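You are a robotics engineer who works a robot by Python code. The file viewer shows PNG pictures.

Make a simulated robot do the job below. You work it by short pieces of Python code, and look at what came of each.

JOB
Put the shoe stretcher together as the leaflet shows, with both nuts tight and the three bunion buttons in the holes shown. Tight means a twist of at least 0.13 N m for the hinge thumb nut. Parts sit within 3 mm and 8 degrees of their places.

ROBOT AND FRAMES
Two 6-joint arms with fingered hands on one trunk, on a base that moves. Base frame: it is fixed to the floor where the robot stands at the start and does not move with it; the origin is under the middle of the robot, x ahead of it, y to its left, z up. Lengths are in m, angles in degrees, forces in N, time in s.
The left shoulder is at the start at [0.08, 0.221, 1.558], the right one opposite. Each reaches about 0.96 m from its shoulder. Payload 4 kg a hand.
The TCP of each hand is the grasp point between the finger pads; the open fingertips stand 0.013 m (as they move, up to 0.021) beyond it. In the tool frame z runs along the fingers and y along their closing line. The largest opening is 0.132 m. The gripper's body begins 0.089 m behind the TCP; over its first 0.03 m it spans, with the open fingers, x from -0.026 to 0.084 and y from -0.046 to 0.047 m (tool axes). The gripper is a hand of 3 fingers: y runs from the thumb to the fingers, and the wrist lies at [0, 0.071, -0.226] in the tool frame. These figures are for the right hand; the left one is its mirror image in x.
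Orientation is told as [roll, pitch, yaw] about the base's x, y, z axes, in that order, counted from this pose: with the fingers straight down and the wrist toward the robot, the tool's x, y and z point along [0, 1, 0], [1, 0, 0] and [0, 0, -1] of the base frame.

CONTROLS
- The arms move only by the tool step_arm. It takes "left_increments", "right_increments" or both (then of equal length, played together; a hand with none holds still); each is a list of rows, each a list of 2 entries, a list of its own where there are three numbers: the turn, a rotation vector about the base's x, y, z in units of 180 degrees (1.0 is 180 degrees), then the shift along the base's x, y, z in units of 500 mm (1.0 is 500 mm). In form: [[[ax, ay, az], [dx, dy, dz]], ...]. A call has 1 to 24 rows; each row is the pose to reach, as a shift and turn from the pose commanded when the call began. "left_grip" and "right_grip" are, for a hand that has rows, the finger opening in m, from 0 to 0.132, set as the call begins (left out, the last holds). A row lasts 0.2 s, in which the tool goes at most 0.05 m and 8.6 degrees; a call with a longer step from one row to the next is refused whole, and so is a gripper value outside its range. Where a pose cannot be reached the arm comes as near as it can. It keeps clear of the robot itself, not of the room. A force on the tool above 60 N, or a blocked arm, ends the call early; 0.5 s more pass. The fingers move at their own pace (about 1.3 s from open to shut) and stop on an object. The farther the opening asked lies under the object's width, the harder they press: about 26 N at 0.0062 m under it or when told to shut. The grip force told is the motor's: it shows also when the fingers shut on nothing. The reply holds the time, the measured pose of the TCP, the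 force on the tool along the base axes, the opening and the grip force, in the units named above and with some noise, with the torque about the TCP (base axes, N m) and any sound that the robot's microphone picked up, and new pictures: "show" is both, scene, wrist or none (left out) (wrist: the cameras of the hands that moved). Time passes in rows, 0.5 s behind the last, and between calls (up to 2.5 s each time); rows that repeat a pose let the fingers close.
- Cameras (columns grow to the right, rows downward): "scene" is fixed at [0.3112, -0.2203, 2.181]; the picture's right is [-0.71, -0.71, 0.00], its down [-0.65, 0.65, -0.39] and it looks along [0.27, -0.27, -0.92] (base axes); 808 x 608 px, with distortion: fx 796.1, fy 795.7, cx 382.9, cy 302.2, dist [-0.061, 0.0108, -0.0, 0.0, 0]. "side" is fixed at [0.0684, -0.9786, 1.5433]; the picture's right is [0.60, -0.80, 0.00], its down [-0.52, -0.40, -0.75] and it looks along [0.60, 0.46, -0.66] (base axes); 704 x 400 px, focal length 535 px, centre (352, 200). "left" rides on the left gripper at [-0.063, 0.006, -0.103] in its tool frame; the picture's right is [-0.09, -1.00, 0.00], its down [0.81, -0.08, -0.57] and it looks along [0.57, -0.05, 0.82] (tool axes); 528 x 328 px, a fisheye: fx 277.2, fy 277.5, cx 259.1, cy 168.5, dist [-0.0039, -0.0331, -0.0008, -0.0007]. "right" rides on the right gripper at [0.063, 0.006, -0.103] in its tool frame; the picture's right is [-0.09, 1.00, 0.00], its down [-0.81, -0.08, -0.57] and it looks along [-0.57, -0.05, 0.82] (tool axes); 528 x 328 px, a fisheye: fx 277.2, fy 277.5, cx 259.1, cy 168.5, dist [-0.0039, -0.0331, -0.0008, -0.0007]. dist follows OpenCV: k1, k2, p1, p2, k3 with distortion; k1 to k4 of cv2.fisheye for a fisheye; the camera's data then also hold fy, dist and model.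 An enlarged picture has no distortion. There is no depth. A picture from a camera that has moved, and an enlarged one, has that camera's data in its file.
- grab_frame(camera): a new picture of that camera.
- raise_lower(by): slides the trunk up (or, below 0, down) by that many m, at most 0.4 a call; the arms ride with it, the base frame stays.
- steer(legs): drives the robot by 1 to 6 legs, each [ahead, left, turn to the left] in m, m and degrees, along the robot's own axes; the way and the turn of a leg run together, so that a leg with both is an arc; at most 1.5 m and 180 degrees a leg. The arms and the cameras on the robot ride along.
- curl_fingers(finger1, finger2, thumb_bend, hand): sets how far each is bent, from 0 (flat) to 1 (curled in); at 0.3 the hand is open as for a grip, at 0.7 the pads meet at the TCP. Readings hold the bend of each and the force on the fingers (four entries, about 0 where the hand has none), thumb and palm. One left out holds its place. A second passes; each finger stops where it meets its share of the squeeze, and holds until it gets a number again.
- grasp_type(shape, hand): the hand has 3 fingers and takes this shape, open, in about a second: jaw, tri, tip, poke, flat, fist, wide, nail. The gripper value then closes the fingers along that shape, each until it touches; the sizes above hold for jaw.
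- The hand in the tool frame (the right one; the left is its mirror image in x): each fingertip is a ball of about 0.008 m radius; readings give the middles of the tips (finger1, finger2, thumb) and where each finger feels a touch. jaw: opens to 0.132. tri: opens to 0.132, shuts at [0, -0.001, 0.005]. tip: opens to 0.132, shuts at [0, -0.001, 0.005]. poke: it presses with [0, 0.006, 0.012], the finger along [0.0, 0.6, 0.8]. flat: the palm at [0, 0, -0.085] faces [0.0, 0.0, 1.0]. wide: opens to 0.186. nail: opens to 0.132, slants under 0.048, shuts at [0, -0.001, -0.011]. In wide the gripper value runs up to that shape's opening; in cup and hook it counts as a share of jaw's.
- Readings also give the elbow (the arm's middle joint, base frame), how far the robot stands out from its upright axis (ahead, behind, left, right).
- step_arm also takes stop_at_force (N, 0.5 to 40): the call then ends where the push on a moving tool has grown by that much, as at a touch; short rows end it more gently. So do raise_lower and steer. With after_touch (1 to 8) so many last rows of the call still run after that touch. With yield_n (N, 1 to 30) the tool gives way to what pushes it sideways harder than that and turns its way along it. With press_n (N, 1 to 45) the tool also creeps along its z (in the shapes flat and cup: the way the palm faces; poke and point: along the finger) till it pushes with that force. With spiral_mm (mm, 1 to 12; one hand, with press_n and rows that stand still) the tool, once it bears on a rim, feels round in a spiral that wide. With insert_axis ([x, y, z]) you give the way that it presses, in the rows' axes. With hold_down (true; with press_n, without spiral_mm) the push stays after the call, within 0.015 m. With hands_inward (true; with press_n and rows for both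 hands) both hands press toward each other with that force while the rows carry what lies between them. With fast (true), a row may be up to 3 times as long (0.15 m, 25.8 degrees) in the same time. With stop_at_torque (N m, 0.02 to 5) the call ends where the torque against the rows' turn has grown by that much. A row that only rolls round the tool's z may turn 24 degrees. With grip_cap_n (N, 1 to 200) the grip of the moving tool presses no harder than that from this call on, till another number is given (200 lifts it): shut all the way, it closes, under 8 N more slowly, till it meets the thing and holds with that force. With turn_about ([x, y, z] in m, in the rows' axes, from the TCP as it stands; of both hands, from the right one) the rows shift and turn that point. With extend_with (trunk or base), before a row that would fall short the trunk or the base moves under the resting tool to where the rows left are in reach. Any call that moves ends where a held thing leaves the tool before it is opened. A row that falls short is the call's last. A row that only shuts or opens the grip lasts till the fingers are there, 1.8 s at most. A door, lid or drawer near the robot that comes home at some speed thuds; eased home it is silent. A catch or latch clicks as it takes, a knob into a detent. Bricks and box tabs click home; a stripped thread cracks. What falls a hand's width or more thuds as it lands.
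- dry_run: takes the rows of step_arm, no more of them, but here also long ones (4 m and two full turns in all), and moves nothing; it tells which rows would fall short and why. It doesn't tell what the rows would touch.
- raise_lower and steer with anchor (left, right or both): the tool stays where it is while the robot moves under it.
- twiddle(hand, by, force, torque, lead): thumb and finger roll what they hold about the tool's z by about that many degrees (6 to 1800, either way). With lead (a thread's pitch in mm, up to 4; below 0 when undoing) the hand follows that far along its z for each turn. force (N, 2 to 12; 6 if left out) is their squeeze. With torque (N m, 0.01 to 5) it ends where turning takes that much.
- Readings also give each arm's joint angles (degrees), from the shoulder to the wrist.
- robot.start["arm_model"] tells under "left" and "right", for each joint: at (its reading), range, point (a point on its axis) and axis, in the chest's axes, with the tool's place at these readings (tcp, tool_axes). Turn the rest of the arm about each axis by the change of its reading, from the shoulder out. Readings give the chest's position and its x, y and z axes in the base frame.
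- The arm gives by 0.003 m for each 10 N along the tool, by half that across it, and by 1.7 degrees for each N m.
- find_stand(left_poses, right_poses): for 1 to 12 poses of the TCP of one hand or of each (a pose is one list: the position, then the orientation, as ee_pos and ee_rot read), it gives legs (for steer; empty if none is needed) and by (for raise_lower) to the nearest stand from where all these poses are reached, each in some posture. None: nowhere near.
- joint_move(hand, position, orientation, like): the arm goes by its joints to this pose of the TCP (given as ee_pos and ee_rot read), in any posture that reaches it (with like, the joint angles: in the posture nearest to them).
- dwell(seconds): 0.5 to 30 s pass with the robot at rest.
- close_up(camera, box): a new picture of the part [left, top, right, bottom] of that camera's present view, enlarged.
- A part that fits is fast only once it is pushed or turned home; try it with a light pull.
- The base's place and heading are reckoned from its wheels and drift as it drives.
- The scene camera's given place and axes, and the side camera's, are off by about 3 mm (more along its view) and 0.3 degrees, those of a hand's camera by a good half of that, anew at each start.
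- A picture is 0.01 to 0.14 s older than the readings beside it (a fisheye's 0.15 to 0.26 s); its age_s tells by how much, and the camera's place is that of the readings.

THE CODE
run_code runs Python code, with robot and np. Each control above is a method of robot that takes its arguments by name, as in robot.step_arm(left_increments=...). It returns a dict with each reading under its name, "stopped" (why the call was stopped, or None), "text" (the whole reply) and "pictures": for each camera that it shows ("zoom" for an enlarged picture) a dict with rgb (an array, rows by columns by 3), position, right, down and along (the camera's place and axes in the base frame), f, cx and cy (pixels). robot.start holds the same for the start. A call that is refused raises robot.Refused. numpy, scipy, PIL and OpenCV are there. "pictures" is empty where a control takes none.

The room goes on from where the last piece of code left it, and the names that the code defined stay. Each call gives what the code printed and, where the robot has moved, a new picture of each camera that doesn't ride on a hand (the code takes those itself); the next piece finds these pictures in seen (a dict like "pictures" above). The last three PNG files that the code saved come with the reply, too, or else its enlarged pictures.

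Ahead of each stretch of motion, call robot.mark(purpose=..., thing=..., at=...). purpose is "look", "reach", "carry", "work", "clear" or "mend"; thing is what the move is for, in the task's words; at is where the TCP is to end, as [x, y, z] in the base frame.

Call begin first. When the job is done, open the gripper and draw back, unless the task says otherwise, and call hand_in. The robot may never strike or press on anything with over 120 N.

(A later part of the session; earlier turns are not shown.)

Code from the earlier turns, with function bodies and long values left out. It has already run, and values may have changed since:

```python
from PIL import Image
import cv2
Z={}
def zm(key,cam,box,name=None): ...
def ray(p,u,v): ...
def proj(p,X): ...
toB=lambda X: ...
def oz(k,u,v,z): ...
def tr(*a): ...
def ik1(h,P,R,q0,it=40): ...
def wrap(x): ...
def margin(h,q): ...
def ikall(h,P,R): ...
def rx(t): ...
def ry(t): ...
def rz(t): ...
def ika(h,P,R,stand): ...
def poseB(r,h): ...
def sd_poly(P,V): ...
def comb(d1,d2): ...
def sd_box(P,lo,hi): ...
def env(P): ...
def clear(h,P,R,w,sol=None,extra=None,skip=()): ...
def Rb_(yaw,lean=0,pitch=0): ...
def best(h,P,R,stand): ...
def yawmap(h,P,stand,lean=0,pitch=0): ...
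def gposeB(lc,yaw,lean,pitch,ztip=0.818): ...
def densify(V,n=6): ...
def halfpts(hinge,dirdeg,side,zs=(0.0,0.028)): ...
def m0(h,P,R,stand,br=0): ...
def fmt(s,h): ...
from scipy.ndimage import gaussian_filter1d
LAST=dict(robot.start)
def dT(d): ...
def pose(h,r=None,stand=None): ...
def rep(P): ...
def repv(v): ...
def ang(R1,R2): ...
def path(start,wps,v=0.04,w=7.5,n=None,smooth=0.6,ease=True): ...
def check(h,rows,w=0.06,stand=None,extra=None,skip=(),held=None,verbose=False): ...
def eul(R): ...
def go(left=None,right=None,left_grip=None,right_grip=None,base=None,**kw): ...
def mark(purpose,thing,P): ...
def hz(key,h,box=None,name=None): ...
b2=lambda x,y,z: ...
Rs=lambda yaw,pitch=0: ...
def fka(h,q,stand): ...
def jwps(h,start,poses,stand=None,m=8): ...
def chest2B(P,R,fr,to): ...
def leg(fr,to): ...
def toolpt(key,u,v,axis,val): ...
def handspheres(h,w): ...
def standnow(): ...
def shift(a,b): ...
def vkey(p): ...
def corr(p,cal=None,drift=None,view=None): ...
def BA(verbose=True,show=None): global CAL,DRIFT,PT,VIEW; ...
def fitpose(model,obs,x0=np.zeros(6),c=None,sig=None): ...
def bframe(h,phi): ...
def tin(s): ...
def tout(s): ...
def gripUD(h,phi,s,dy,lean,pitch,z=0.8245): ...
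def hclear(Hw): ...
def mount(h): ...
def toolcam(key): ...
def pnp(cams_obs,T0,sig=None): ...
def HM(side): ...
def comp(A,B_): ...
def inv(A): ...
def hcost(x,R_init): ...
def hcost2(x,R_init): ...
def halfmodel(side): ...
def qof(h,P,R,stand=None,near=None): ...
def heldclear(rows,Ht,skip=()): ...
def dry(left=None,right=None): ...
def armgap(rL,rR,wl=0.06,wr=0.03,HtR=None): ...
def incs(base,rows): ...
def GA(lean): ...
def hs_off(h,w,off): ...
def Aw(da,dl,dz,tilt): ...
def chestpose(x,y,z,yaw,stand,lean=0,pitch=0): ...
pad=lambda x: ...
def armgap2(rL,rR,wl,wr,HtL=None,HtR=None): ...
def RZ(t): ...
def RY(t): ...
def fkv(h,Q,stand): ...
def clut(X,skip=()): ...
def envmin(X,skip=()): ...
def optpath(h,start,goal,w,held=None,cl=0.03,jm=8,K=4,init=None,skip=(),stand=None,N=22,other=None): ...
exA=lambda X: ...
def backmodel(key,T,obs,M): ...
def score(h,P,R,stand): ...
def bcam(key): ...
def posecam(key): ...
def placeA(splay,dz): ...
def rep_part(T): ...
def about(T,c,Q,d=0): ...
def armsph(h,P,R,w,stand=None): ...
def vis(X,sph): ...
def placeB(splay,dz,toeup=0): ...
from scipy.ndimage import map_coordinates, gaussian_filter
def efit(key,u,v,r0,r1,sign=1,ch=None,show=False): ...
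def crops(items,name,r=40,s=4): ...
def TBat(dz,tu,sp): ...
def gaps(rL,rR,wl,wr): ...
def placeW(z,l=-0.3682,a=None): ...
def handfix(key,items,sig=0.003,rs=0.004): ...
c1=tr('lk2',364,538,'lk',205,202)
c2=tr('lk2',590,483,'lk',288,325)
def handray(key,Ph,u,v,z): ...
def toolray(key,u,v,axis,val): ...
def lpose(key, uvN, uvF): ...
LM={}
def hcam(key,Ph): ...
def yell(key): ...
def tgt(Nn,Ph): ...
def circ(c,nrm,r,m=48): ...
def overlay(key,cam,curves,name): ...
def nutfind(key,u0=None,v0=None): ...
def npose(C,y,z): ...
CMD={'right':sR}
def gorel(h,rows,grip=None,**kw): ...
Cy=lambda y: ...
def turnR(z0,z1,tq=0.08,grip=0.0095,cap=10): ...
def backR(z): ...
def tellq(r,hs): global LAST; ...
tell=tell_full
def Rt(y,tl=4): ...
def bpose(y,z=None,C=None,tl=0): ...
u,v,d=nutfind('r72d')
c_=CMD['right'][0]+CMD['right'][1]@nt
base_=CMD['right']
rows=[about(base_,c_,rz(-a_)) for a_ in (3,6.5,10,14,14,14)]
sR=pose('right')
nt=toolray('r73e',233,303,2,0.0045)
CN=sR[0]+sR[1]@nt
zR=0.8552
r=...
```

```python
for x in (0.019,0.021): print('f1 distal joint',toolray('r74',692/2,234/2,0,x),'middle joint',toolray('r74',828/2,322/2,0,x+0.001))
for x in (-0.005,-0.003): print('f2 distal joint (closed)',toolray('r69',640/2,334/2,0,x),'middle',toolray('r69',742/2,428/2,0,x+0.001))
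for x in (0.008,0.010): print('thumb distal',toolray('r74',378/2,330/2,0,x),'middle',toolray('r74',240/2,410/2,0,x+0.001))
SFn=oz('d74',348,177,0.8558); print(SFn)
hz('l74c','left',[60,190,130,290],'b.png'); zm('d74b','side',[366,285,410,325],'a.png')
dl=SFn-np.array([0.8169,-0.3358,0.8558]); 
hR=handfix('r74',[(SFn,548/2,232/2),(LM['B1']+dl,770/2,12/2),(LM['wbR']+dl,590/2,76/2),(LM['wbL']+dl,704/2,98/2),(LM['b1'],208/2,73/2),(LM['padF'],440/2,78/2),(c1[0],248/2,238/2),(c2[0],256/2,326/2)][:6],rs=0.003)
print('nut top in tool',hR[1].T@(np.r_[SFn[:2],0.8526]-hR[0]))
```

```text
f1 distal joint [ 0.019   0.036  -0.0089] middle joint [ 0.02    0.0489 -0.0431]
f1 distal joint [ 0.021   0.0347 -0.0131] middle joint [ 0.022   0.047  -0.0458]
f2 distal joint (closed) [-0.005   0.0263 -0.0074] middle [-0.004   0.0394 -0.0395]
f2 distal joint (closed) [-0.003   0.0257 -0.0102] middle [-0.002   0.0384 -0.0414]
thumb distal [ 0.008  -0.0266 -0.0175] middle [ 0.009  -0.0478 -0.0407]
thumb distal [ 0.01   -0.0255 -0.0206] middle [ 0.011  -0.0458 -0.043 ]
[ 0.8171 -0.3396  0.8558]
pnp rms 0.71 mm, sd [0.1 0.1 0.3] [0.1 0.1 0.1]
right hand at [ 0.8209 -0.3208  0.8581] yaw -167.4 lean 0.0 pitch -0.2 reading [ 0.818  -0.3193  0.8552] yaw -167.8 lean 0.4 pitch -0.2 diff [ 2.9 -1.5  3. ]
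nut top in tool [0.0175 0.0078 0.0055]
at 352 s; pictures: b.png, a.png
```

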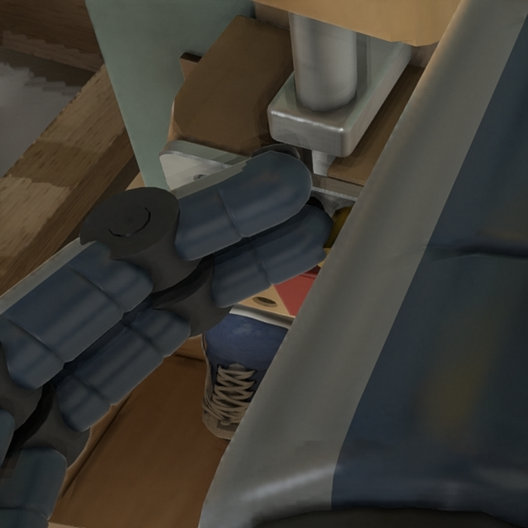

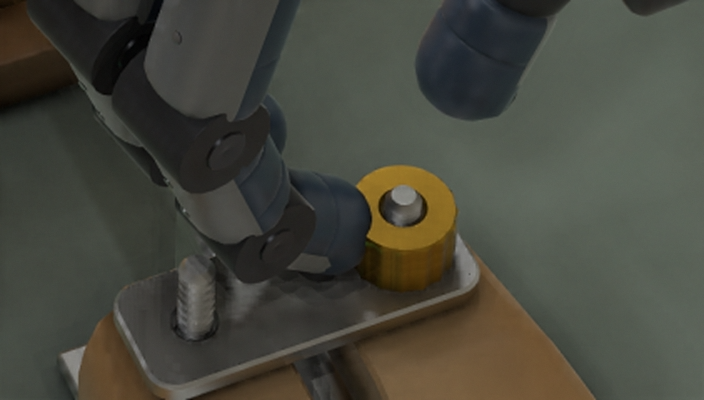

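```python
sR=pose('right'); CMD['right']=sR
nt=toolray('r74d',287,133,2,0.0055); CN=sR[0]+sR[1]@nt; print(nt,CN)
zH=sR[0][2]+0.005
mark('mend','hinge thumb nut (far stud)',[CN[0],CN[1],sR[0][2]])
p1=(sR[0]+sR[1]@[0,0.004,0]+[0,0,0.005],sR[1]); p2=(sR[0]+sR[1]@[0.007,0.007,0]+[0,0,0.007],Rb_(186))
rows=[p1,p2,npose(CN,178,zH+0.002)]+[npose(CN,y,z) for y,z in ((170,zH+0.001),(162,zH),(154,zH),(146,zH),(138,zH-0.002))]
r=gorel('right',rows,None)
hz('r75d','right',[215,95,315,195],'a.png'); u,v,d=nutfind('r75d'); print(u,v,d,toolray('r75d',u,v,2,0.008),r.get('right_touch'))
hz('r75','right',None,'b.png'); zm('d75','side',[366,285,410,325],'c.png')
```

```text
[0.0137 0.0061 0.0055] [ 0.815  -0.334   0.8498]
right t=354.4 [ 0.8191 -0.3348  0.8571] yaw 138.2 lean -0.2 pitch -0.0 F [-0.1 -0.5  0.5] M [-0.05  0.02  0.  ] w 0.021 g 0.0 ff [0.0, 0.0, 0.0, 0.0, 0.0, 0.0] q [-18.6, -8.0, 0.0, 93.9, -40.1, -81.2, -93.9]
  > right joints allow a turn about the tool's z of: [60.0, -60.0]
241.70294189453125 276.1554260253906 91.54402923583984 [-0.0013  0.0009  0.008 ] None
at 356 s; pictures: scene, side, a.png, b.png, c.png
```

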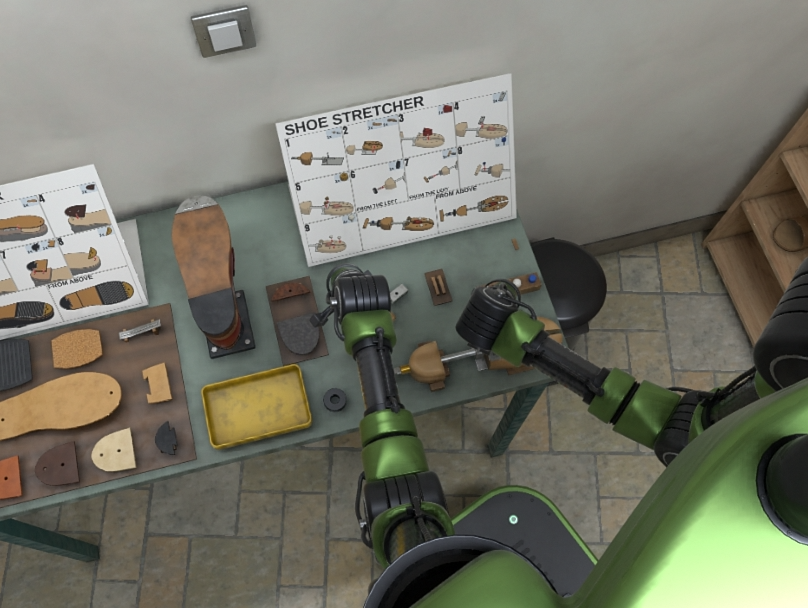

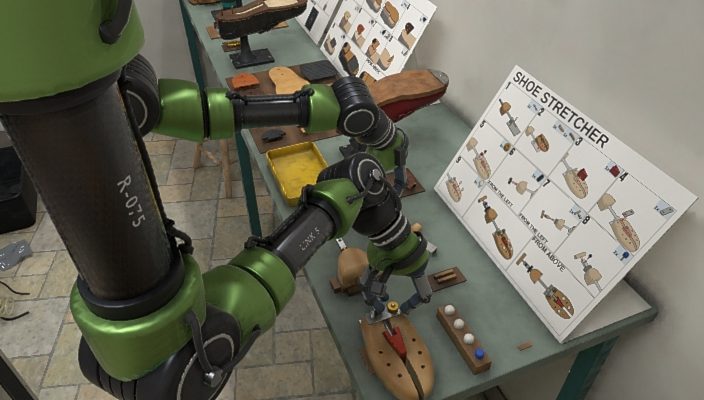

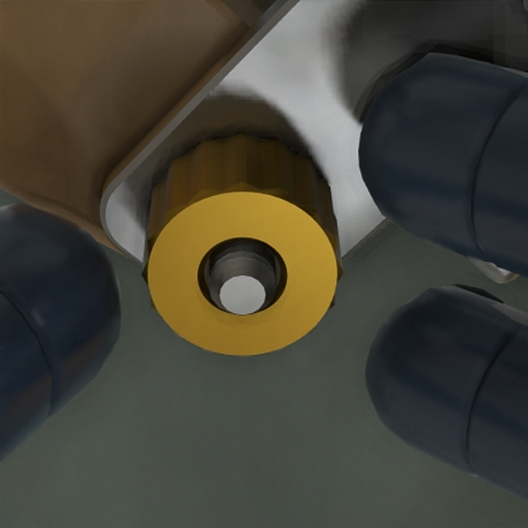

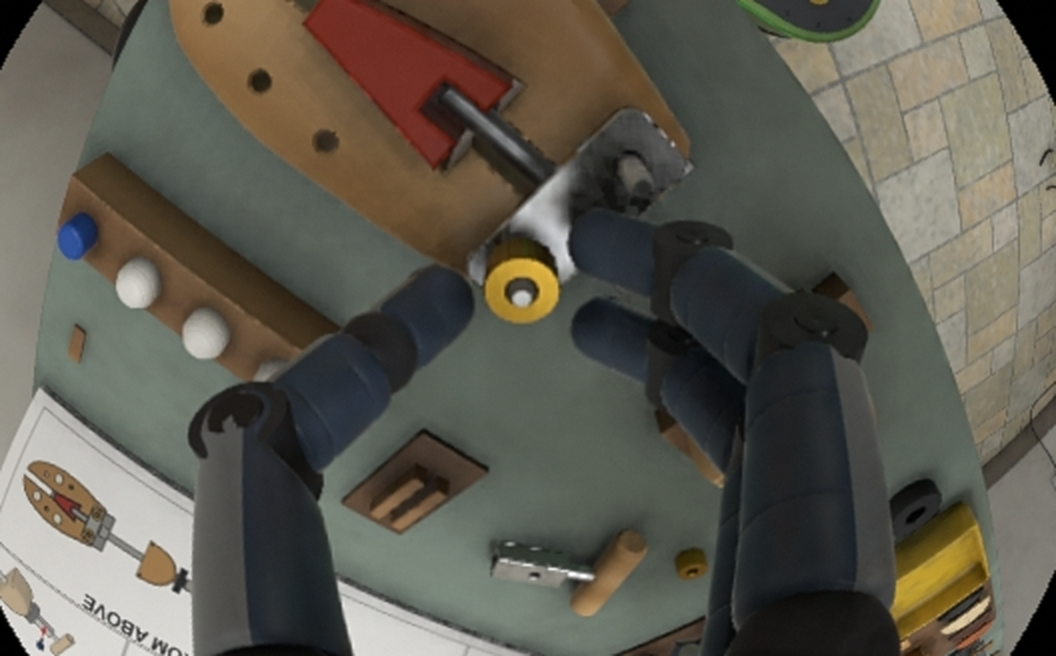

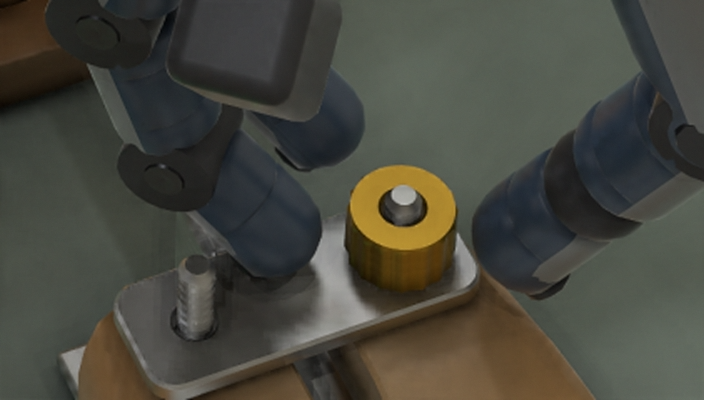

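```python
SFn=oz('d75',403,195,0.8558); SNn=oz('d75',196,265,0.8556); print(SFn,SNn)
pd1=np.array([0.9144,-0.2676,0.8032]); pd2=np.array([0.9141,-0.3031,0.8032]); pd3=np.array([0.9828,-0.3032,0.8038])
hR=handfix('r75',[(SFn,521/2,297/2),(SNn,641/2,183/2),(LM['b2'],206/2,333/2),(LM['b3'],138/2,284/2),(LM['pin'],73/2,238/2),(pd2,424/2,430/2),(pd1,488/2,467/2),(pd3,343/2,499/2),(toB(PT['h_hole']),536/2,575/2)],rs=0.003)
print('nut top in tool',hR[1].T@(np.r_[SFn[:2],0.8526]-hR[0]))
```

```text
[ 0.8174 -0.3382  0.8558] [ 0.7813 -0.3381  0.8556]
pnp rms 0.57 mm, sd [0.1 0.1 0.2] [0.1 0.  0. ]
right hand at [ 0.8192 -0.3373  0.8571] yaw 138.0 lean 0.0 pitch -0.4 reading [ 0.8191 -0.3348  0.8571] yaw 138.2 lean -0.2 pitch -0.0 diff [ 0.1 -2.5  0.1]
nut top in tool [0.0018 0.0008 0.0045]
at 356 s; pictures: none, as the robot has not moved
```

```python
nt=toolray('r75d',241.7,276.2,2,0.005); CN=CMD['right'][0]+CMD['right'][1]@nt; print(nt,CN); zR=CMD['right'][0][2]
mark('work','hinge thumb nut (far stud)',[CN[0],CN[1],zR])
def tightR(tq=0.17,cap=12,y1=86,dz=0.0006):
    rows=[npose(CN,138,zR-dz*f) for f in (0.3,1,1)]+[npose(CN,y,zR-dz) for y in np.linspace(138,y1,8)[1:]]
    r=gorel('right',rows,0.007,stop_at_torque=tq,grip_cap_n=cap); print(LAST['right_fingertips'],r.get('right_touch')); return r
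r=tightR()
hz('r76d','right',[215,95,315,195],'a.png'); zm('d76','side',[366,285,410,325],'b.png')
```

```text
[0.0004 0.001  0.005 ] [ 0.816  -0.3355  0.8532]
right t=358.4 [ 0.8161 -0.3393  0.8552] yaw 86.1 lean -0.3 pitch -0.1 F [ 0.6 -0.9  0.5] M [-0.01  0.01  0.08] w 0.0099 g 12.1 ff [7.4, 4.0, 0.0, 0.0, 9.1, 0.0] q [-15.5, 0.7, 0.0, 84.9, -31.4, -110.5, -54.2]
  > right joints allow a turn about the tool's z of: [10.0, -110.0]
[[0.0119, 0.0119, 0.0037], [-0.0128, 0.0085, 0.0041], [0.0001, -0.0111, 0.0027]] [[0.009, 0.008, 0.0057], [-0.0057, 0.0069, 0.0039], [-0.0006, -0.0058, 0.0035]]
at 359 s; pictures: scene, side, a.png, b.png
```

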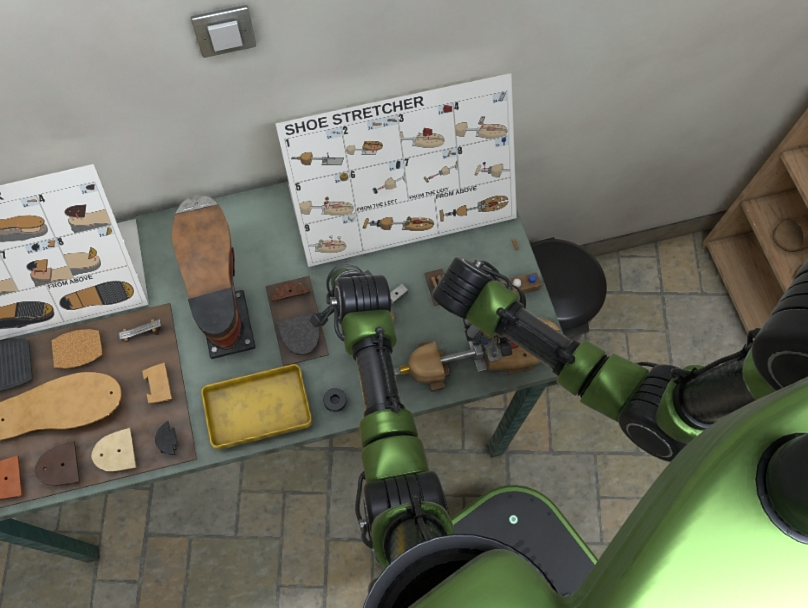

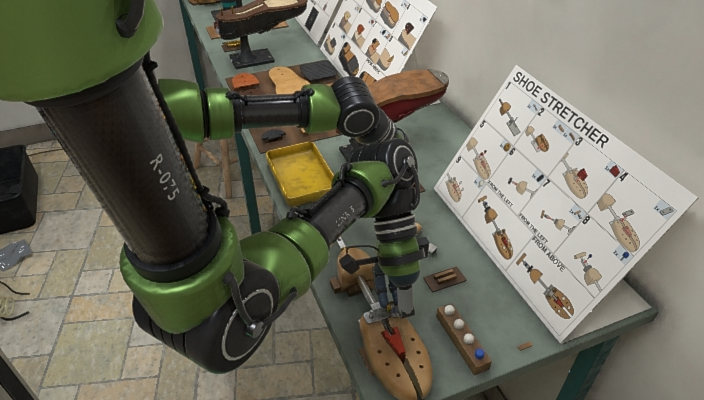

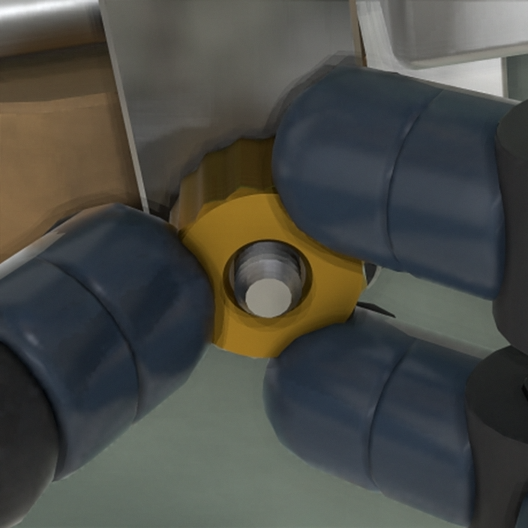

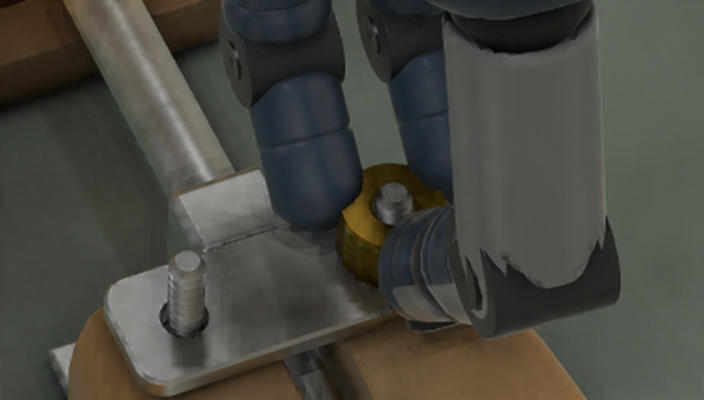

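```python
def unroll(key,zt,yaw,u=None,v=None):
    "side wall of the nut, unrolled over bench angle"
    if u is None: u,v,_=nutfind(key)
    c=toolray(key,u,v,2,zt); cam=toolcam(key); g=Z[key]['rgb'].astype(float)
    th=np.arange(-50,50.01,0.25); hh=np.linspace(0.0015,0.0095,40); out=np.zeros((len(hh),len(th),3))
    for i,h_ in enumerate(hh):
        P=c+np.c_[0.0087*np.cos(np.radians(th)),0.0087*np.sin(np.radians(th)),np.full(len(th),h_)]; uv=proj(cam,P)
        for k in range(3): out[i,:,k]=map_coordinates(g[...,k],[uv[:,1],uv[:,0]],order=1)
    return th,out
ims=[]
for key,zt,yaw in (('r75d',0.005,138),('r76d',0.0042,86),('r71d',0.0016,112),('r72e',0.0018,112),('r73e',0.0045,102.8)):
    uv={'r72e':(241,325),'r73e':(233,303),'r76d':(268,279)}.get(key,(None,None))
    th,o=unroll(key,zt,yaw,*uv); o=np.clip(o/np.percentile(o[:,120:230,0],95)*220,0,255).astype(np.uint8); o=cv2.resize(o,(1002,100)).copy()
    for t in range(-50,51,10): cv2.line(o,(int((t+50)*10),0),(int((t+50)*10),8),(255,255,255),1)
    cv2.putText(o,key,(5,95),0,0.5,(255,255,255),1); ims.append(o)
Image.fromarray(np.vstack(ims)).save('a.png')
hz('r76e','right',[240,115,300,175],'b.png')
```

```text
at 361 s; pictures: a.png, b.png
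```

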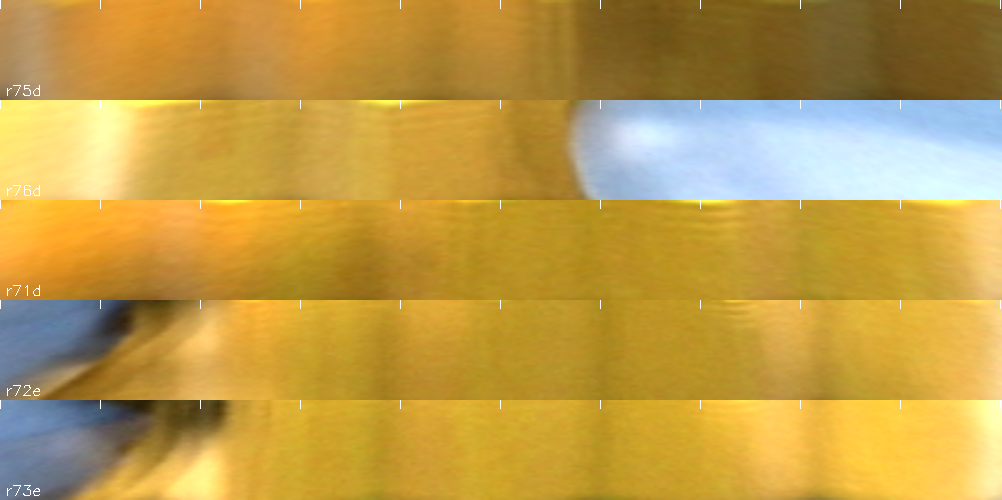

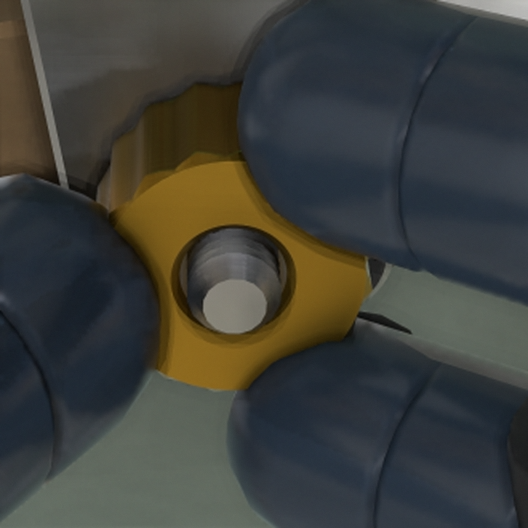

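```python
def backR2():
    y0=np.degrees(np.arctan2(CMD['right'][1][1,1],CMD['right'][1][0,1]))%360; m=max(1,int(np.ceil((138-y0)/20)))
    r=gorel('right',[npose(CN,y0,zR)]*2+[npose(CN,y,zR) for y in np.linspace(y0,138,m+1)[1:]],0.020)
    hz('rb','right',[215,95,315,195]); u,v,d=nutfind('rb'); nt=toolray('rb',u,v,2,0.005); print('nut',nt,round(d,1),r.get('right_touch')); return r,nt
r,nt=backR2(); Z['r77d']=Z['rb']; Image.fromarray(Z['rb']['rgb']).save('a.png')
if not r['stopped']:
    CN=CMD['right'][0]+CMD['right'][1]@nt
    r=tightR(cap=14)
hz('r78d','right',[215,95,315,195],'b.png'); zm('d78','side',[366,285,410,325],'c.png')
```

```text
right t=365.5 [ 0.8191 -0.3375  0.8565] yaw 137.9 lean -0.0 pitch 0.1 F [-0.5 -0.2  0.8] M [ 0.03  0.02 -0.01] w 0.0194 g 0.0 ff [0.1, 0.0, 0.0, 0.0, 0.0, 0.0] q [-18.2, -7.8, 0.0, 93.8, -39.9, -81.3, -94.2]
  > right joints allow a turn about the tool's z of: [60.0, -60.0]
nut [0.0001 0.0043 0.005 ] 91.2 None
right t=368.6 [ 0.8158 -0.3359  0.856 ] yaw 85.9 lean -0.2 pitch -0.2 F [ 2.9 -1.2  0.8] M [-0.03 -0.03  0.05] w 0.0106 g 13.9 ff [7.8, 5.5, 0.0, 0.1, 11.3, 0.0] q [-15.8, 0.6, 0.0, 85.0, -31.4, -110.7, -53.8]
  > right joints allow a turn about the tool's z of: [10.0, -110.0]
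[[0.0119, 0.012, 0.0042], [-0.0117, 0.0095, 0.0045], [-0.0001, -0.0119, 0.0032]] [[0.0082, 0.0078, 0.0045], [-0.0064, 0.0073, 0.0046], [0.0014, -0.0058, 0.0048]]
at 369 s; pictures: scene, side, a.png, b.png, c.png
```

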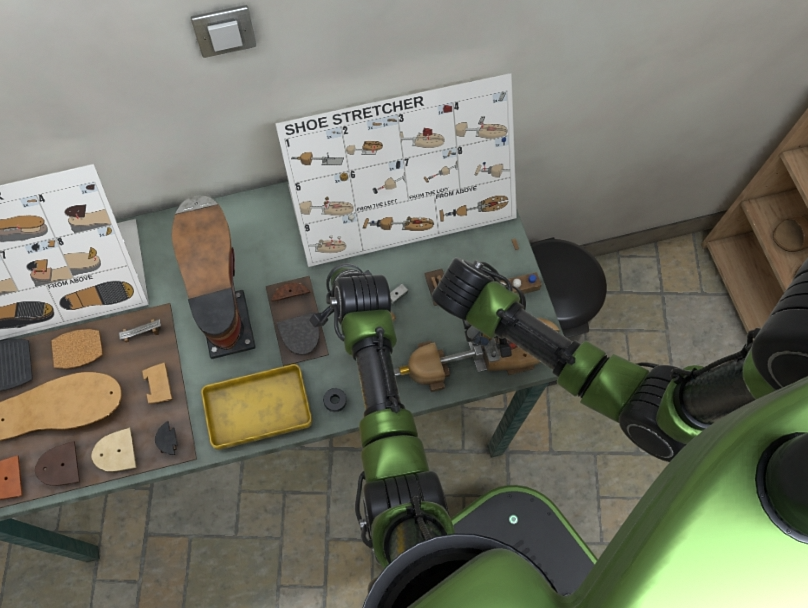

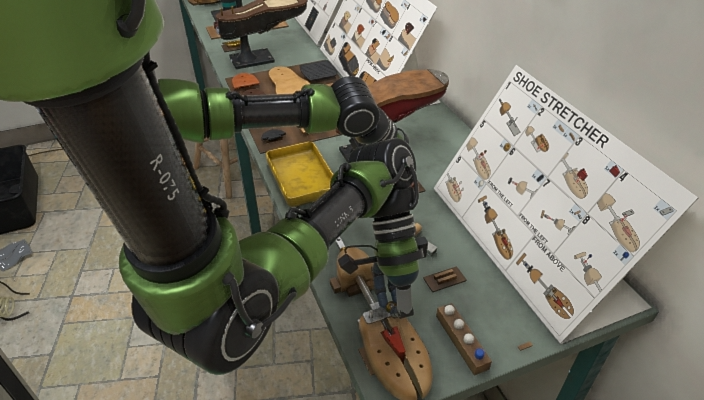

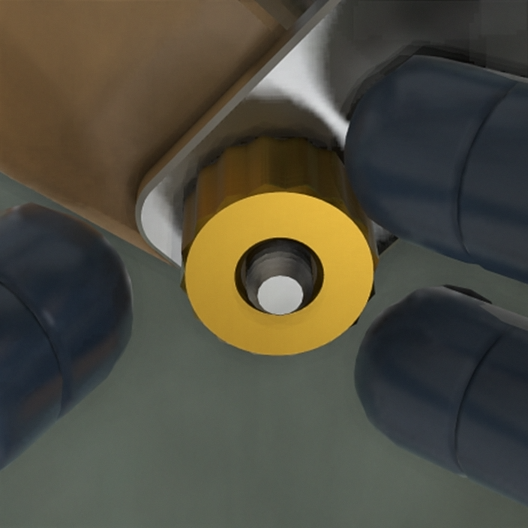

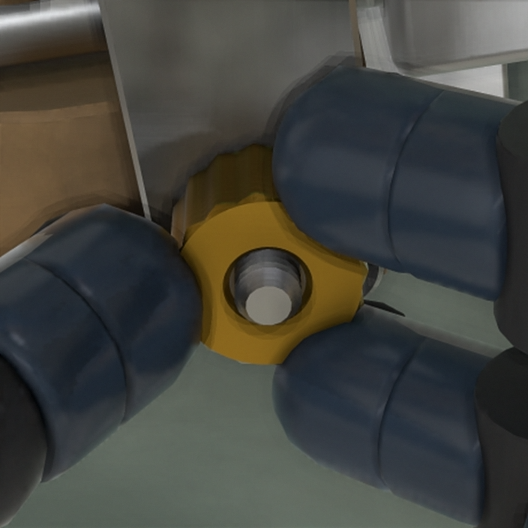

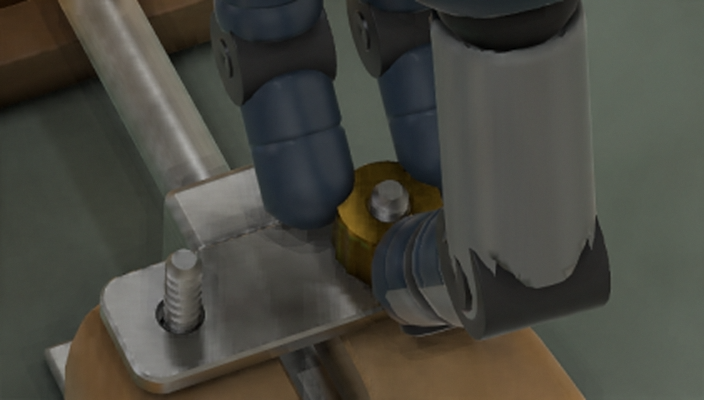

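```python
def depth(key,zt=0.005):
    im=Z[key]['rgb'].astype(float); u,v,d=nutfind(key); sc=d/91
    yy,xx=np.mgrid[:im.shape[0],:im.shape[1]]; g=gaussian_filter(im.min(2),1.0)
    reg=np.hypot(xx-u,yy-v-14*sc)<40*sc; top=np.percentile(g[reg],88)
    m=((g>0.8*top)&reg).astype(np.uint8); m=cv2.morphologyEx(m,cv2.MORPH_OPEN,cv2.getStructuringElement(cv2.MORPH_ELLIPSE,(int(21*sc),)*2))
    nl,lab,st_,ce=cv2.connectedComponentsWithStats(m); i=1+st_[1:,4].argmax(); e=efit(key,*ce[i],16*sc,28*sc,sign=-1)
    h_=efit(key,u,v,38*sc,52*sc,sign=1,ch=[1,1,-2])
    a_=toolray(key,h_[0],h_[1],2,zt); o,dd=ray(toolcam(key),e[0],e[1]); t=(a_[0]-o[0])/dd[0]; return round((zt-(o+t*dd)[2])*1000,2),e[2:4],h_[2:4]
for k in ('r50d','r51d','r52d','r53d','r54d','r55d','r56d','r57d','r62d','r64d','r65d','r67d','r70d','r71d','r72d','r75d','r76d','r77d','r78d'):
    try: print(k,depth(k))
    except Exception as e: print(k,'-',e)
```

```text
r50d (np.float64(0.34), (47.7, 56.4), (96.1, 112.7))
r51d (np.float64(0.66), (38.1, 44.8), (76.0, 89.5))
r52d (np.float64(1.99), (37.3, 45.1), (75.1, 89.0))
r53d (np.float64(1.87), (39.0, 45.7), (77.9, 90.1))
r54d (np.float64(2.12), (39.0, 45.6), (77.3, 90.3))
r55d (np.float64(3.36), (38.4, 45.6), (76.6, 89.4))
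r56d (np.float64(3.32), (38.5, 45.5), (77.0, 89.4))
r57d (np.float64(3.34), (38.1, 45.4), (76.5, 89.0))
r62d (np.float64(3.32), (37.7, 45.8), (75.6, 90.1))
r64d (np.float64(3.25), (37.4, 45.3), (75.0, 88.8))
r65d (np.float64(3.31), (36.5, 44.5), (73.6, 87.5))
r67d (np.float64(3.22), (36.2, 43.8), (72.5, 86.0))
r70d (np.float64(3.19), (29.9, 36.1), (60.0, 70.9))
r71d (np.float64(3.4), (37.1, 45.1), (74.4, 88.9))
r72d (np.float64(3.37), (37.0, 45.0), (74.2, 88.2))
r75d (np.float64(3.26), (38.4, 45.7), (77.3, 89.3))
r76d (np.float64(3.41), (39.1, 45.7), (77.6, 89.9))
r77d (np.float64(3.28), (38.3, 45.4), (76.9, 89.0))
r78d (np.float64(3.46), (38.8, 45.5), (77.1, 89.7))
at 369 s; pictures: none, as the robot has not moved
```

```python
r,nt=backR2(); Z['r79d']=Z['rb']
CN=CMD['right'][0]+CMD['right'][1]@nt
r=gorel('right',[npose(CN,138,zR-0.0006*f) for f in (0.3,1,1,1)],0.007,grip_cap_n=14); print(LAST['right_fingertips'],r.get('right_touch'))
hz('q0','right',[240,115,300,175])
def step(deg,tq,m=3):
    b=CMD['right']; c_=b[0]+b[1]@np.array([0,0.003,0])
    r=gorel('right',[about(b,c_,rz(-deg*(i+1)/m)) for i in range(m)],None,stop_at_torque=tq); print(LAST['right_fingertips'],r.get('right_touch')); return r
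r=step(10,0.07); hz('q1','right',[240,115,300,175])
Image.fromarray(np.hstack([Z[k]['rgb'] for k in ('q0','q1')])).save('a.png')
```

```text
right t=373.8 [ 0.8176 -0.3364  0.8569] yaw 138.1 lean -0.1 pitch 0.1 F [ 0.1 -0.1 -0.7] M [-0.03 -0.01  0.  ] w 0.0198 g 0.0 ff [0.0, 0.0, 0.0, 0.0, 0.1, 0.0] q [-18.4, -8.2, 0.0, 94.1, -39.8, -81.1, -94.2]
  > right joints allow a turn about the tool's z of: [60.0, -60.0]
nut [-0.0013  0.0037  0.005 ] 91.1 None
right t=375.5 [ 0.8171 -0.3358  0.8552] yaw 138.0 lean -0.2 pitch 0.1 F [ 2.1 -1.9  0.3] M [ 0.01 -0.   -0.02] w 0.0095 g 10.3 ff [5.2, 4.9, 0.0, 0.0, 8.9, 0.1] q [-18.6, -7.9, 0.0, 93.8, -39.9, -81.2, -93.8]
  > right joints allow a turn about the tool's z of: [60.0, -60.0]
[[0.0118, 0.0106, 0.0037], [-0.0121, 0.0081, 0.0041], [0.0, -0.0104, 0.0015]] [[0.007, 0.0093, 0.0094], [-0.007, 0.0068, 0.0102], [0.0002, -0.0067, 0.0032]]
right t=377.0 [ 0.8166 -0.3354  0.8565] yaw 128.3 lean -0.2 pitch 0.2 F [ 0.1 -0.5 -1. ] M [-0.03  0.01  0.02] w 0.0079 g 5.6 ff [2.7, 0.7, 0.0, 0.1, 2.5, 0.0] q [-18.7, -6.1, 0.0, 92.0, -39.8, -87.5, -86.5]
  > right joints allow a turn about the tool's z of: [50.0, -70.0]
[[0.0118, 0.0106, 0.0037], [-0.0121, 0.0081, 0.0041], [-0.0002, -0.0112, 0.0032]] [[0.0075, 0.0075, 0.0057], [-0.0073, 0.0065, 0.0037], [0.0007, -0.0065, 0.0041]]
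at 377 s; pictures: scene, side, a.png
```

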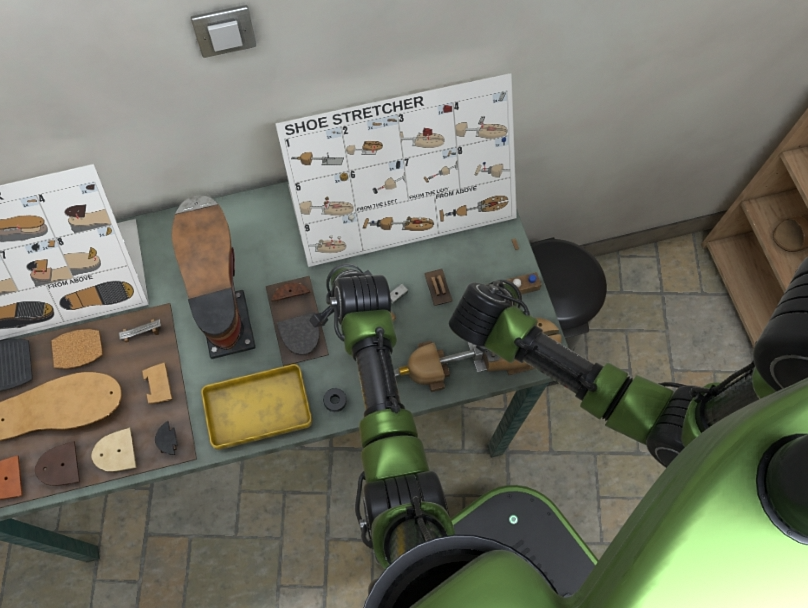

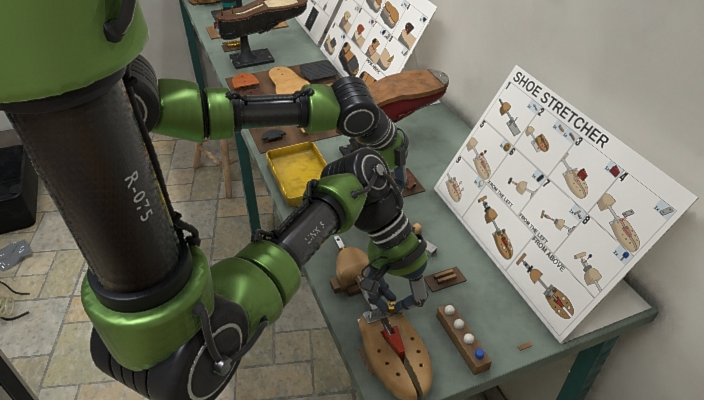

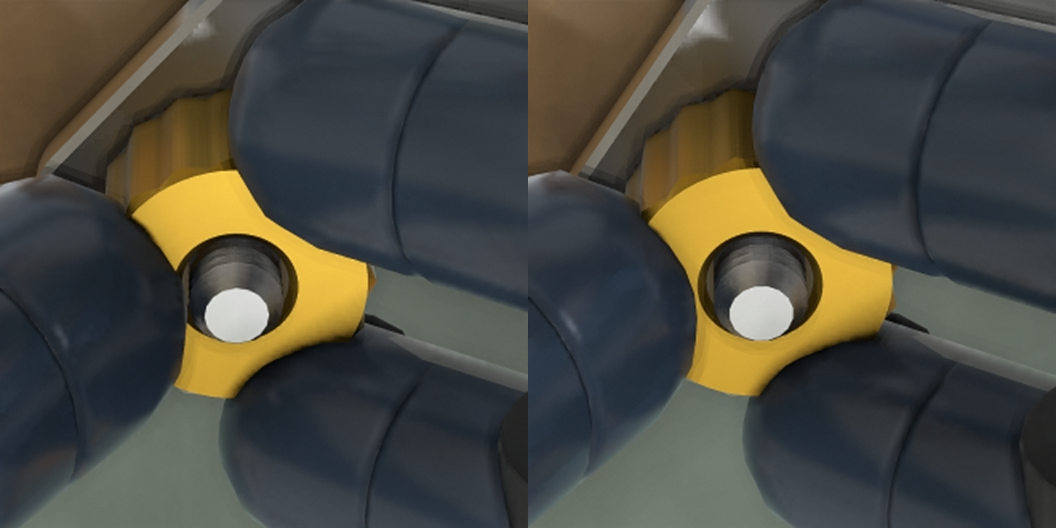

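```python
def phase(key,zt,uv=None,lo=-50,hi=45,N=16,plot=None):
    if uv is None: uv=nutfind(key)[:2]
    c=toolray(key,*uv,2,zt); cam=toolcam(key); g=Z[key]['rgb'].astype(float); ch=gaussian_filter((g[...,0]+g[...,1])/2-g[...,2],0.8)/(gaussian_filter(g.mean(2),0.8)+8)
    th=np.arange(lo,hi,0.5); rr=np.arange(0.007,0.011,0.00002); R_=[]
    for t in th:
        P=c+np.c_[rr*np.cos(np.radians(t)),rr*np.sin(np.radians(t)),np.full(len(rr),0.0100)]; q=proj(cam,P); p=map_coordinates(ch,[q[:,1],q[:,0]],order=1)
        R_.append(rr[np.argmin(np.gradient(gaussian_filter1d(p,4)))])
    R_=np.array(R_)*1000; A=np.c_[np.ones(len(th)),th,th**2,np.cos(np.radians(N*th)),np.sin(np.radians(N*th))]; w=np.ones(len(th))
    for it in range(5):
        x=np.linalg.lstsq(A*w[:,None],R_*w,rcond=None)[0]; res=R_-A@x; w=1/np.maximum(1,np.abs(res)/0.08)
    return np.degrees(np.arctan2(x[4],x[3]))/N,np.hypot(x[3],x[4]),np.median(np.abs(res))
for N_ in (12,14,15,16,18,20): print(N_,np.round(phase('r71d',0.0016,N=N_),3),np.round(phase('r75d',0.005,N=N_),3))
def yawof(key): R=pose('right',Z[key]['r'],2)[1]; return np.degrees(np.arctan2(R[1,1],R[0,1]))%360
for k,zt,uv,hi in (('r56d',.004,None,40),('r57d',.005,None,40),('r64d',.004,None,40),('r65d',.003,None,40),('r67d',.006,None,40),('r70d',.0066,None,40),('r71d',.0016,None,40),('r72e',.0018,(241,325),30),('r73e',.004,(233,303),30),('r75d',.005,None,40),('r76e',.0042,(234,281),0),('r77d',.005,None,35),('r78d',.0042,None,0),('r79d',.005,None,35),('q0',.005,(236,287),-5),('q1',.005,(233,285),-5)):
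    p=phase(k,zt,uv,lo=-45,hi=hi); y=yawof(k); print(k,'yaw %.1f phase %.1f amp %.2f res %.2f'%(y,*p),' nut angle (cw, mod 22.5) %.1f'%((p[0]-y)%22.5))
```

```text
12 [13.617  0.079  0.103] [-7.949  0.185  0.134]
14 [-1.838  0.104  0.098] [7.353 0.182 0.179]
15 [-2.157  0.158  0.069] [5.301 0.282 0.103]
16 [-2.184  0.183  0.04 ] [4.362 0.299 0.062]
18 [-2.382  0.174  0.05 ] [3.513 0.272 0.098]
20 [-2.338  0.073  0.105] [3.196 0.106 0.199]
r56d yaw 113.6 phase -3.5 amp 0.22 res 0.02  nut angle (cw, mod 22.5) 17.9
r57d yaw 192.2 phase 5.7 amp 0.37 res 0.09  nut angle (cw, mod 22.5) 16.0
r64d yaw 114.2 phase 4.9 amp 0.19 res 0.03  nut angle (cw, mod 22.5) 3.2
r65d yaw 138.0 phase 2.5 amp 0.21 res 0.05  nut angle (cw, mod 22.5) 22.0
r67d yaw 150.0 phase -2.9 amp 0.20 res 0.03  nut angle (cw, mod 22.5) 4.6
r70d yaw 150.0 phase -9.9 amp 0.19 res 0.04  nut angle (cw, mod 22.5) 20.1
r71d yaw 112.1 phase -2.3 amp 0.19 res 0.03  nut angle (cw, mod 22.5) 20.6
r72e yaw 112.3 phase -0.7 amp 0.23 res 0.03  nut angle (cw, mod 22.5) 22.0
r73e yaw 102.8 phase -1.6 amp 0.22 res 0.03  nut angle (cw, mod 22.5) 8.1
r75d yaw 138.2 phase 4.4 amp 0.28 res 0.04  nut angle (cw, mod 22.5) 1.2
r76e yaw 86.1 phase -9.3 amp 0.21 res 0.02  nut angle (cw, mod 22.5) 17.1
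r77d yaw 137.9 phase -3.5 amp 0.26 res 0.03  nut angle (cw, mod 22.5) 16.1
r78d yaw 85.9 phase -1.6 amp 0.20 res 0.01  nut angle (cw, mod 22.5) 2.5
r79d yaw 138.1 phase 4.7 amp 0.29 res 0.06  nut angle (cw, mod 22.5) 1.6
q0 yaw 138.0 phase 3.9 amp 0.28 res 0.06  nut angle (cw, mod 22.5) 0.9
q1 yaw 128.3 phase -5.3 amp 0.26 res 0.03  nut angle (cw, mod 22.5) 1.4
at 377 s; pictures: none, as the robot has not moved
```

```python
b=CMD['right']; c_=b[0]+b[1]@np.array([0,0.003,0]); dn=np.array([0,0,-0.0012])
r=gorel('right',[(b[0]+dn*f,b[1]) for f in (0.6,1,1)],0.004,grip_cap_n=14); print(LAST['right_fingertips'],r.get('right_touch'))
r=step(20,0.09,4); hz('q2','right',[240,115,300,175],'a.png')
def nang(k,zt=0.004,hi=0):
    try: uv=nutfind(k)[:2]
    except Exception: uv=(234,285)
    p=phase(k,zt,uv,lo=-45,hi=hi); R=pose(Z[k]['cam'],Z[k]['r'],2)[1]; y=np.degrees(np.arctan2(R[1,1],R[0,1]))%360; print(k,np.round(uv),'yaw %.1f amp %.2f res %.2f nut angle %.1f'%(y,p[1],p[2],(p[0]-y)%22.5))
nang('q2')
```

```text
right t=380.4 [ 0.8184 -0.3347  0.8558] yaw 128.1 lean 0.1 pitch 0.1 F [ 2.1 -1.3  0.4] M [-0.06 -0.06  0.08] w 0.0048 g 3.8 ff [1.5, 1.2, 0.1, 0.0, 0.3, 0.0] q [-18.9, -5.9, 0.0, 91.6, -40.1, -87.7, -86.0]
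  > right joints allow a turn about the tool's z of: [50.0, -70.0]
[[0.0123, 0.009, 0.0036], [-0.0119, 0.0071, 0.0038], [0.0004, -0.0095, 0.0022]] [[0.0084, 0.0083, 0.0055], [-0.0082, 0.0073, 0.0049], None]
right t=382.8 [ 0.8167 -0.3347  0.8556] yaw 108.0 lean -0.3 pitch 0.1 F [-3.1 -1.2  7.3] M [-0.07  0.17  0.13] w 0.0036 g 1.3 ff [0.0, 0.4, 0.1, 0.0, 0.0, 0.0] q [-18.0, -2.5, 0.0, 88.3, -37.4, -99.7, -71.0]
  > right joints allow a turn about the tool's z of: [30.0, -90.0]
[[0.0123, 0.0095, 0.0046], [-0.0116, 0.0105, 0.0055], [-0.0002, -0.0099, 0.0041]] [None, [-0.0087, 0.0082, 0.0145], None]
q2 [234 285] yaw 108.0 amp 1.23 res 0.26 nut angle 19.6
at 383 s; pictures: scene, side, a.png
```

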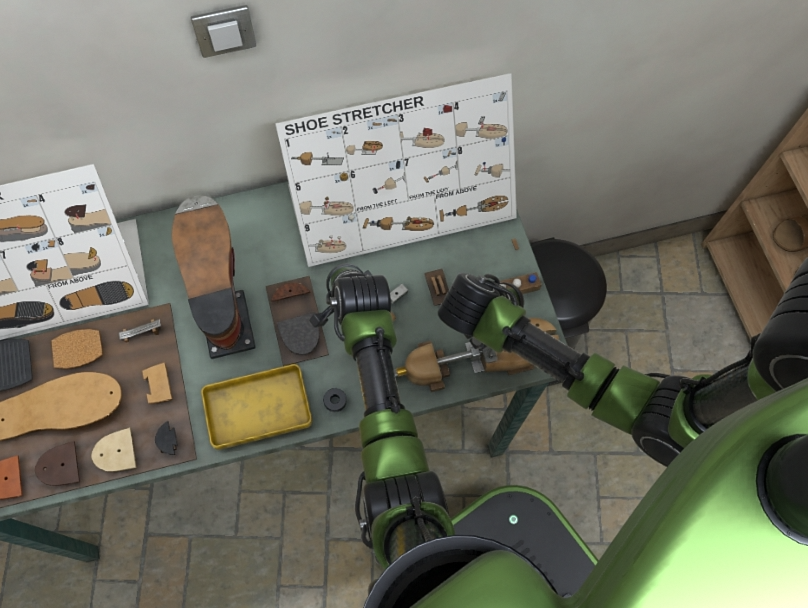

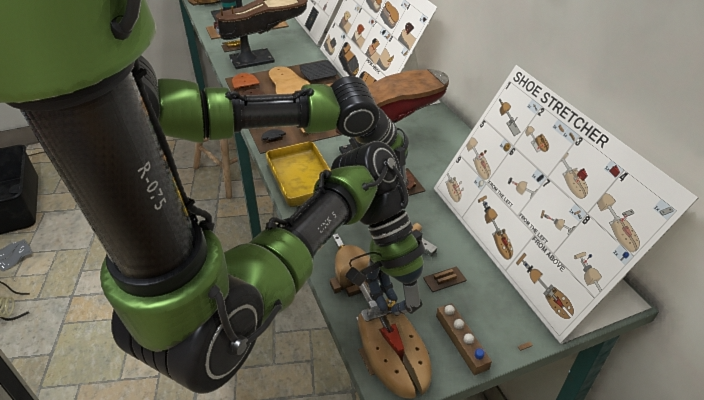

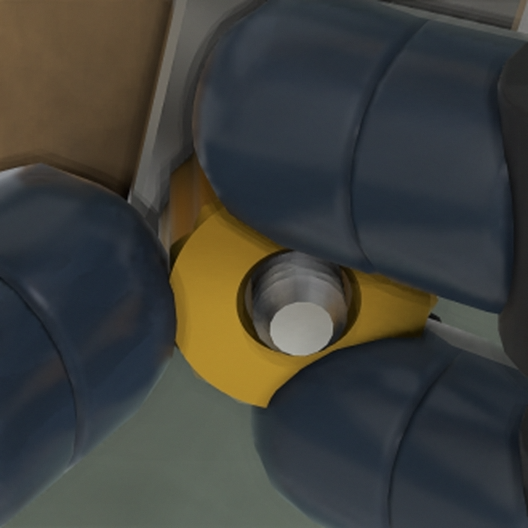

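```python
mark('mend','hinge thumb nut (far stud)',[CN[0],CN[1],zR-0.003])
r=tell(robot.curl_fingers(finger1=0.37,finger2=0.59,thumb_bend=0.60,hand='right'),['right']); print(LAST['right_fingertips'],r.get('right_touch'))
hz('r80d','right',[215,95,315,195],'a.png'); u,v,d=nutfind('r80d'); print(u,v,d,toolray('r80d',u,v,2,0.004),depth('r80d')); nang('r80d',0.004,40)
hz('r80','right',None,'b.png'); zm('d80','side',[366,285,410,325],'c.png')
```

```text
right t=384.7 [ 0.8174 -0.335   0.8554] yaw 108.1 lean -0.3 pitch -0.0 F [-0.1 -0.4 -0.3] M [-0.03 -0.02 -0.02] w 0.0579 g 0.1 ff [0.0, 0.1, 0.0, 0.0, 0.1, 0.1] q [-18.0, -2.6, 0.0, 88.3, -37.4, -99.5, -70.9]
[[0.0112, 0.0472, 0.0092], [-0.0118, 0.0261, 0.0058], [-0.0002, -0.0251, 0.0037]] None
310.89599609375 302.1724548339844 91.19403839111328 [-0.0023  0.007   0.004 ] (np.float64(3.44), (38.2, 45.6), (76.2, 89.9))
r80d [311. 302.] yaw 108.1 amp 0.20 res 0.03 nut angle 3.0
at 386 s; pictures: scene, side, a.png, b.png, c.png
```

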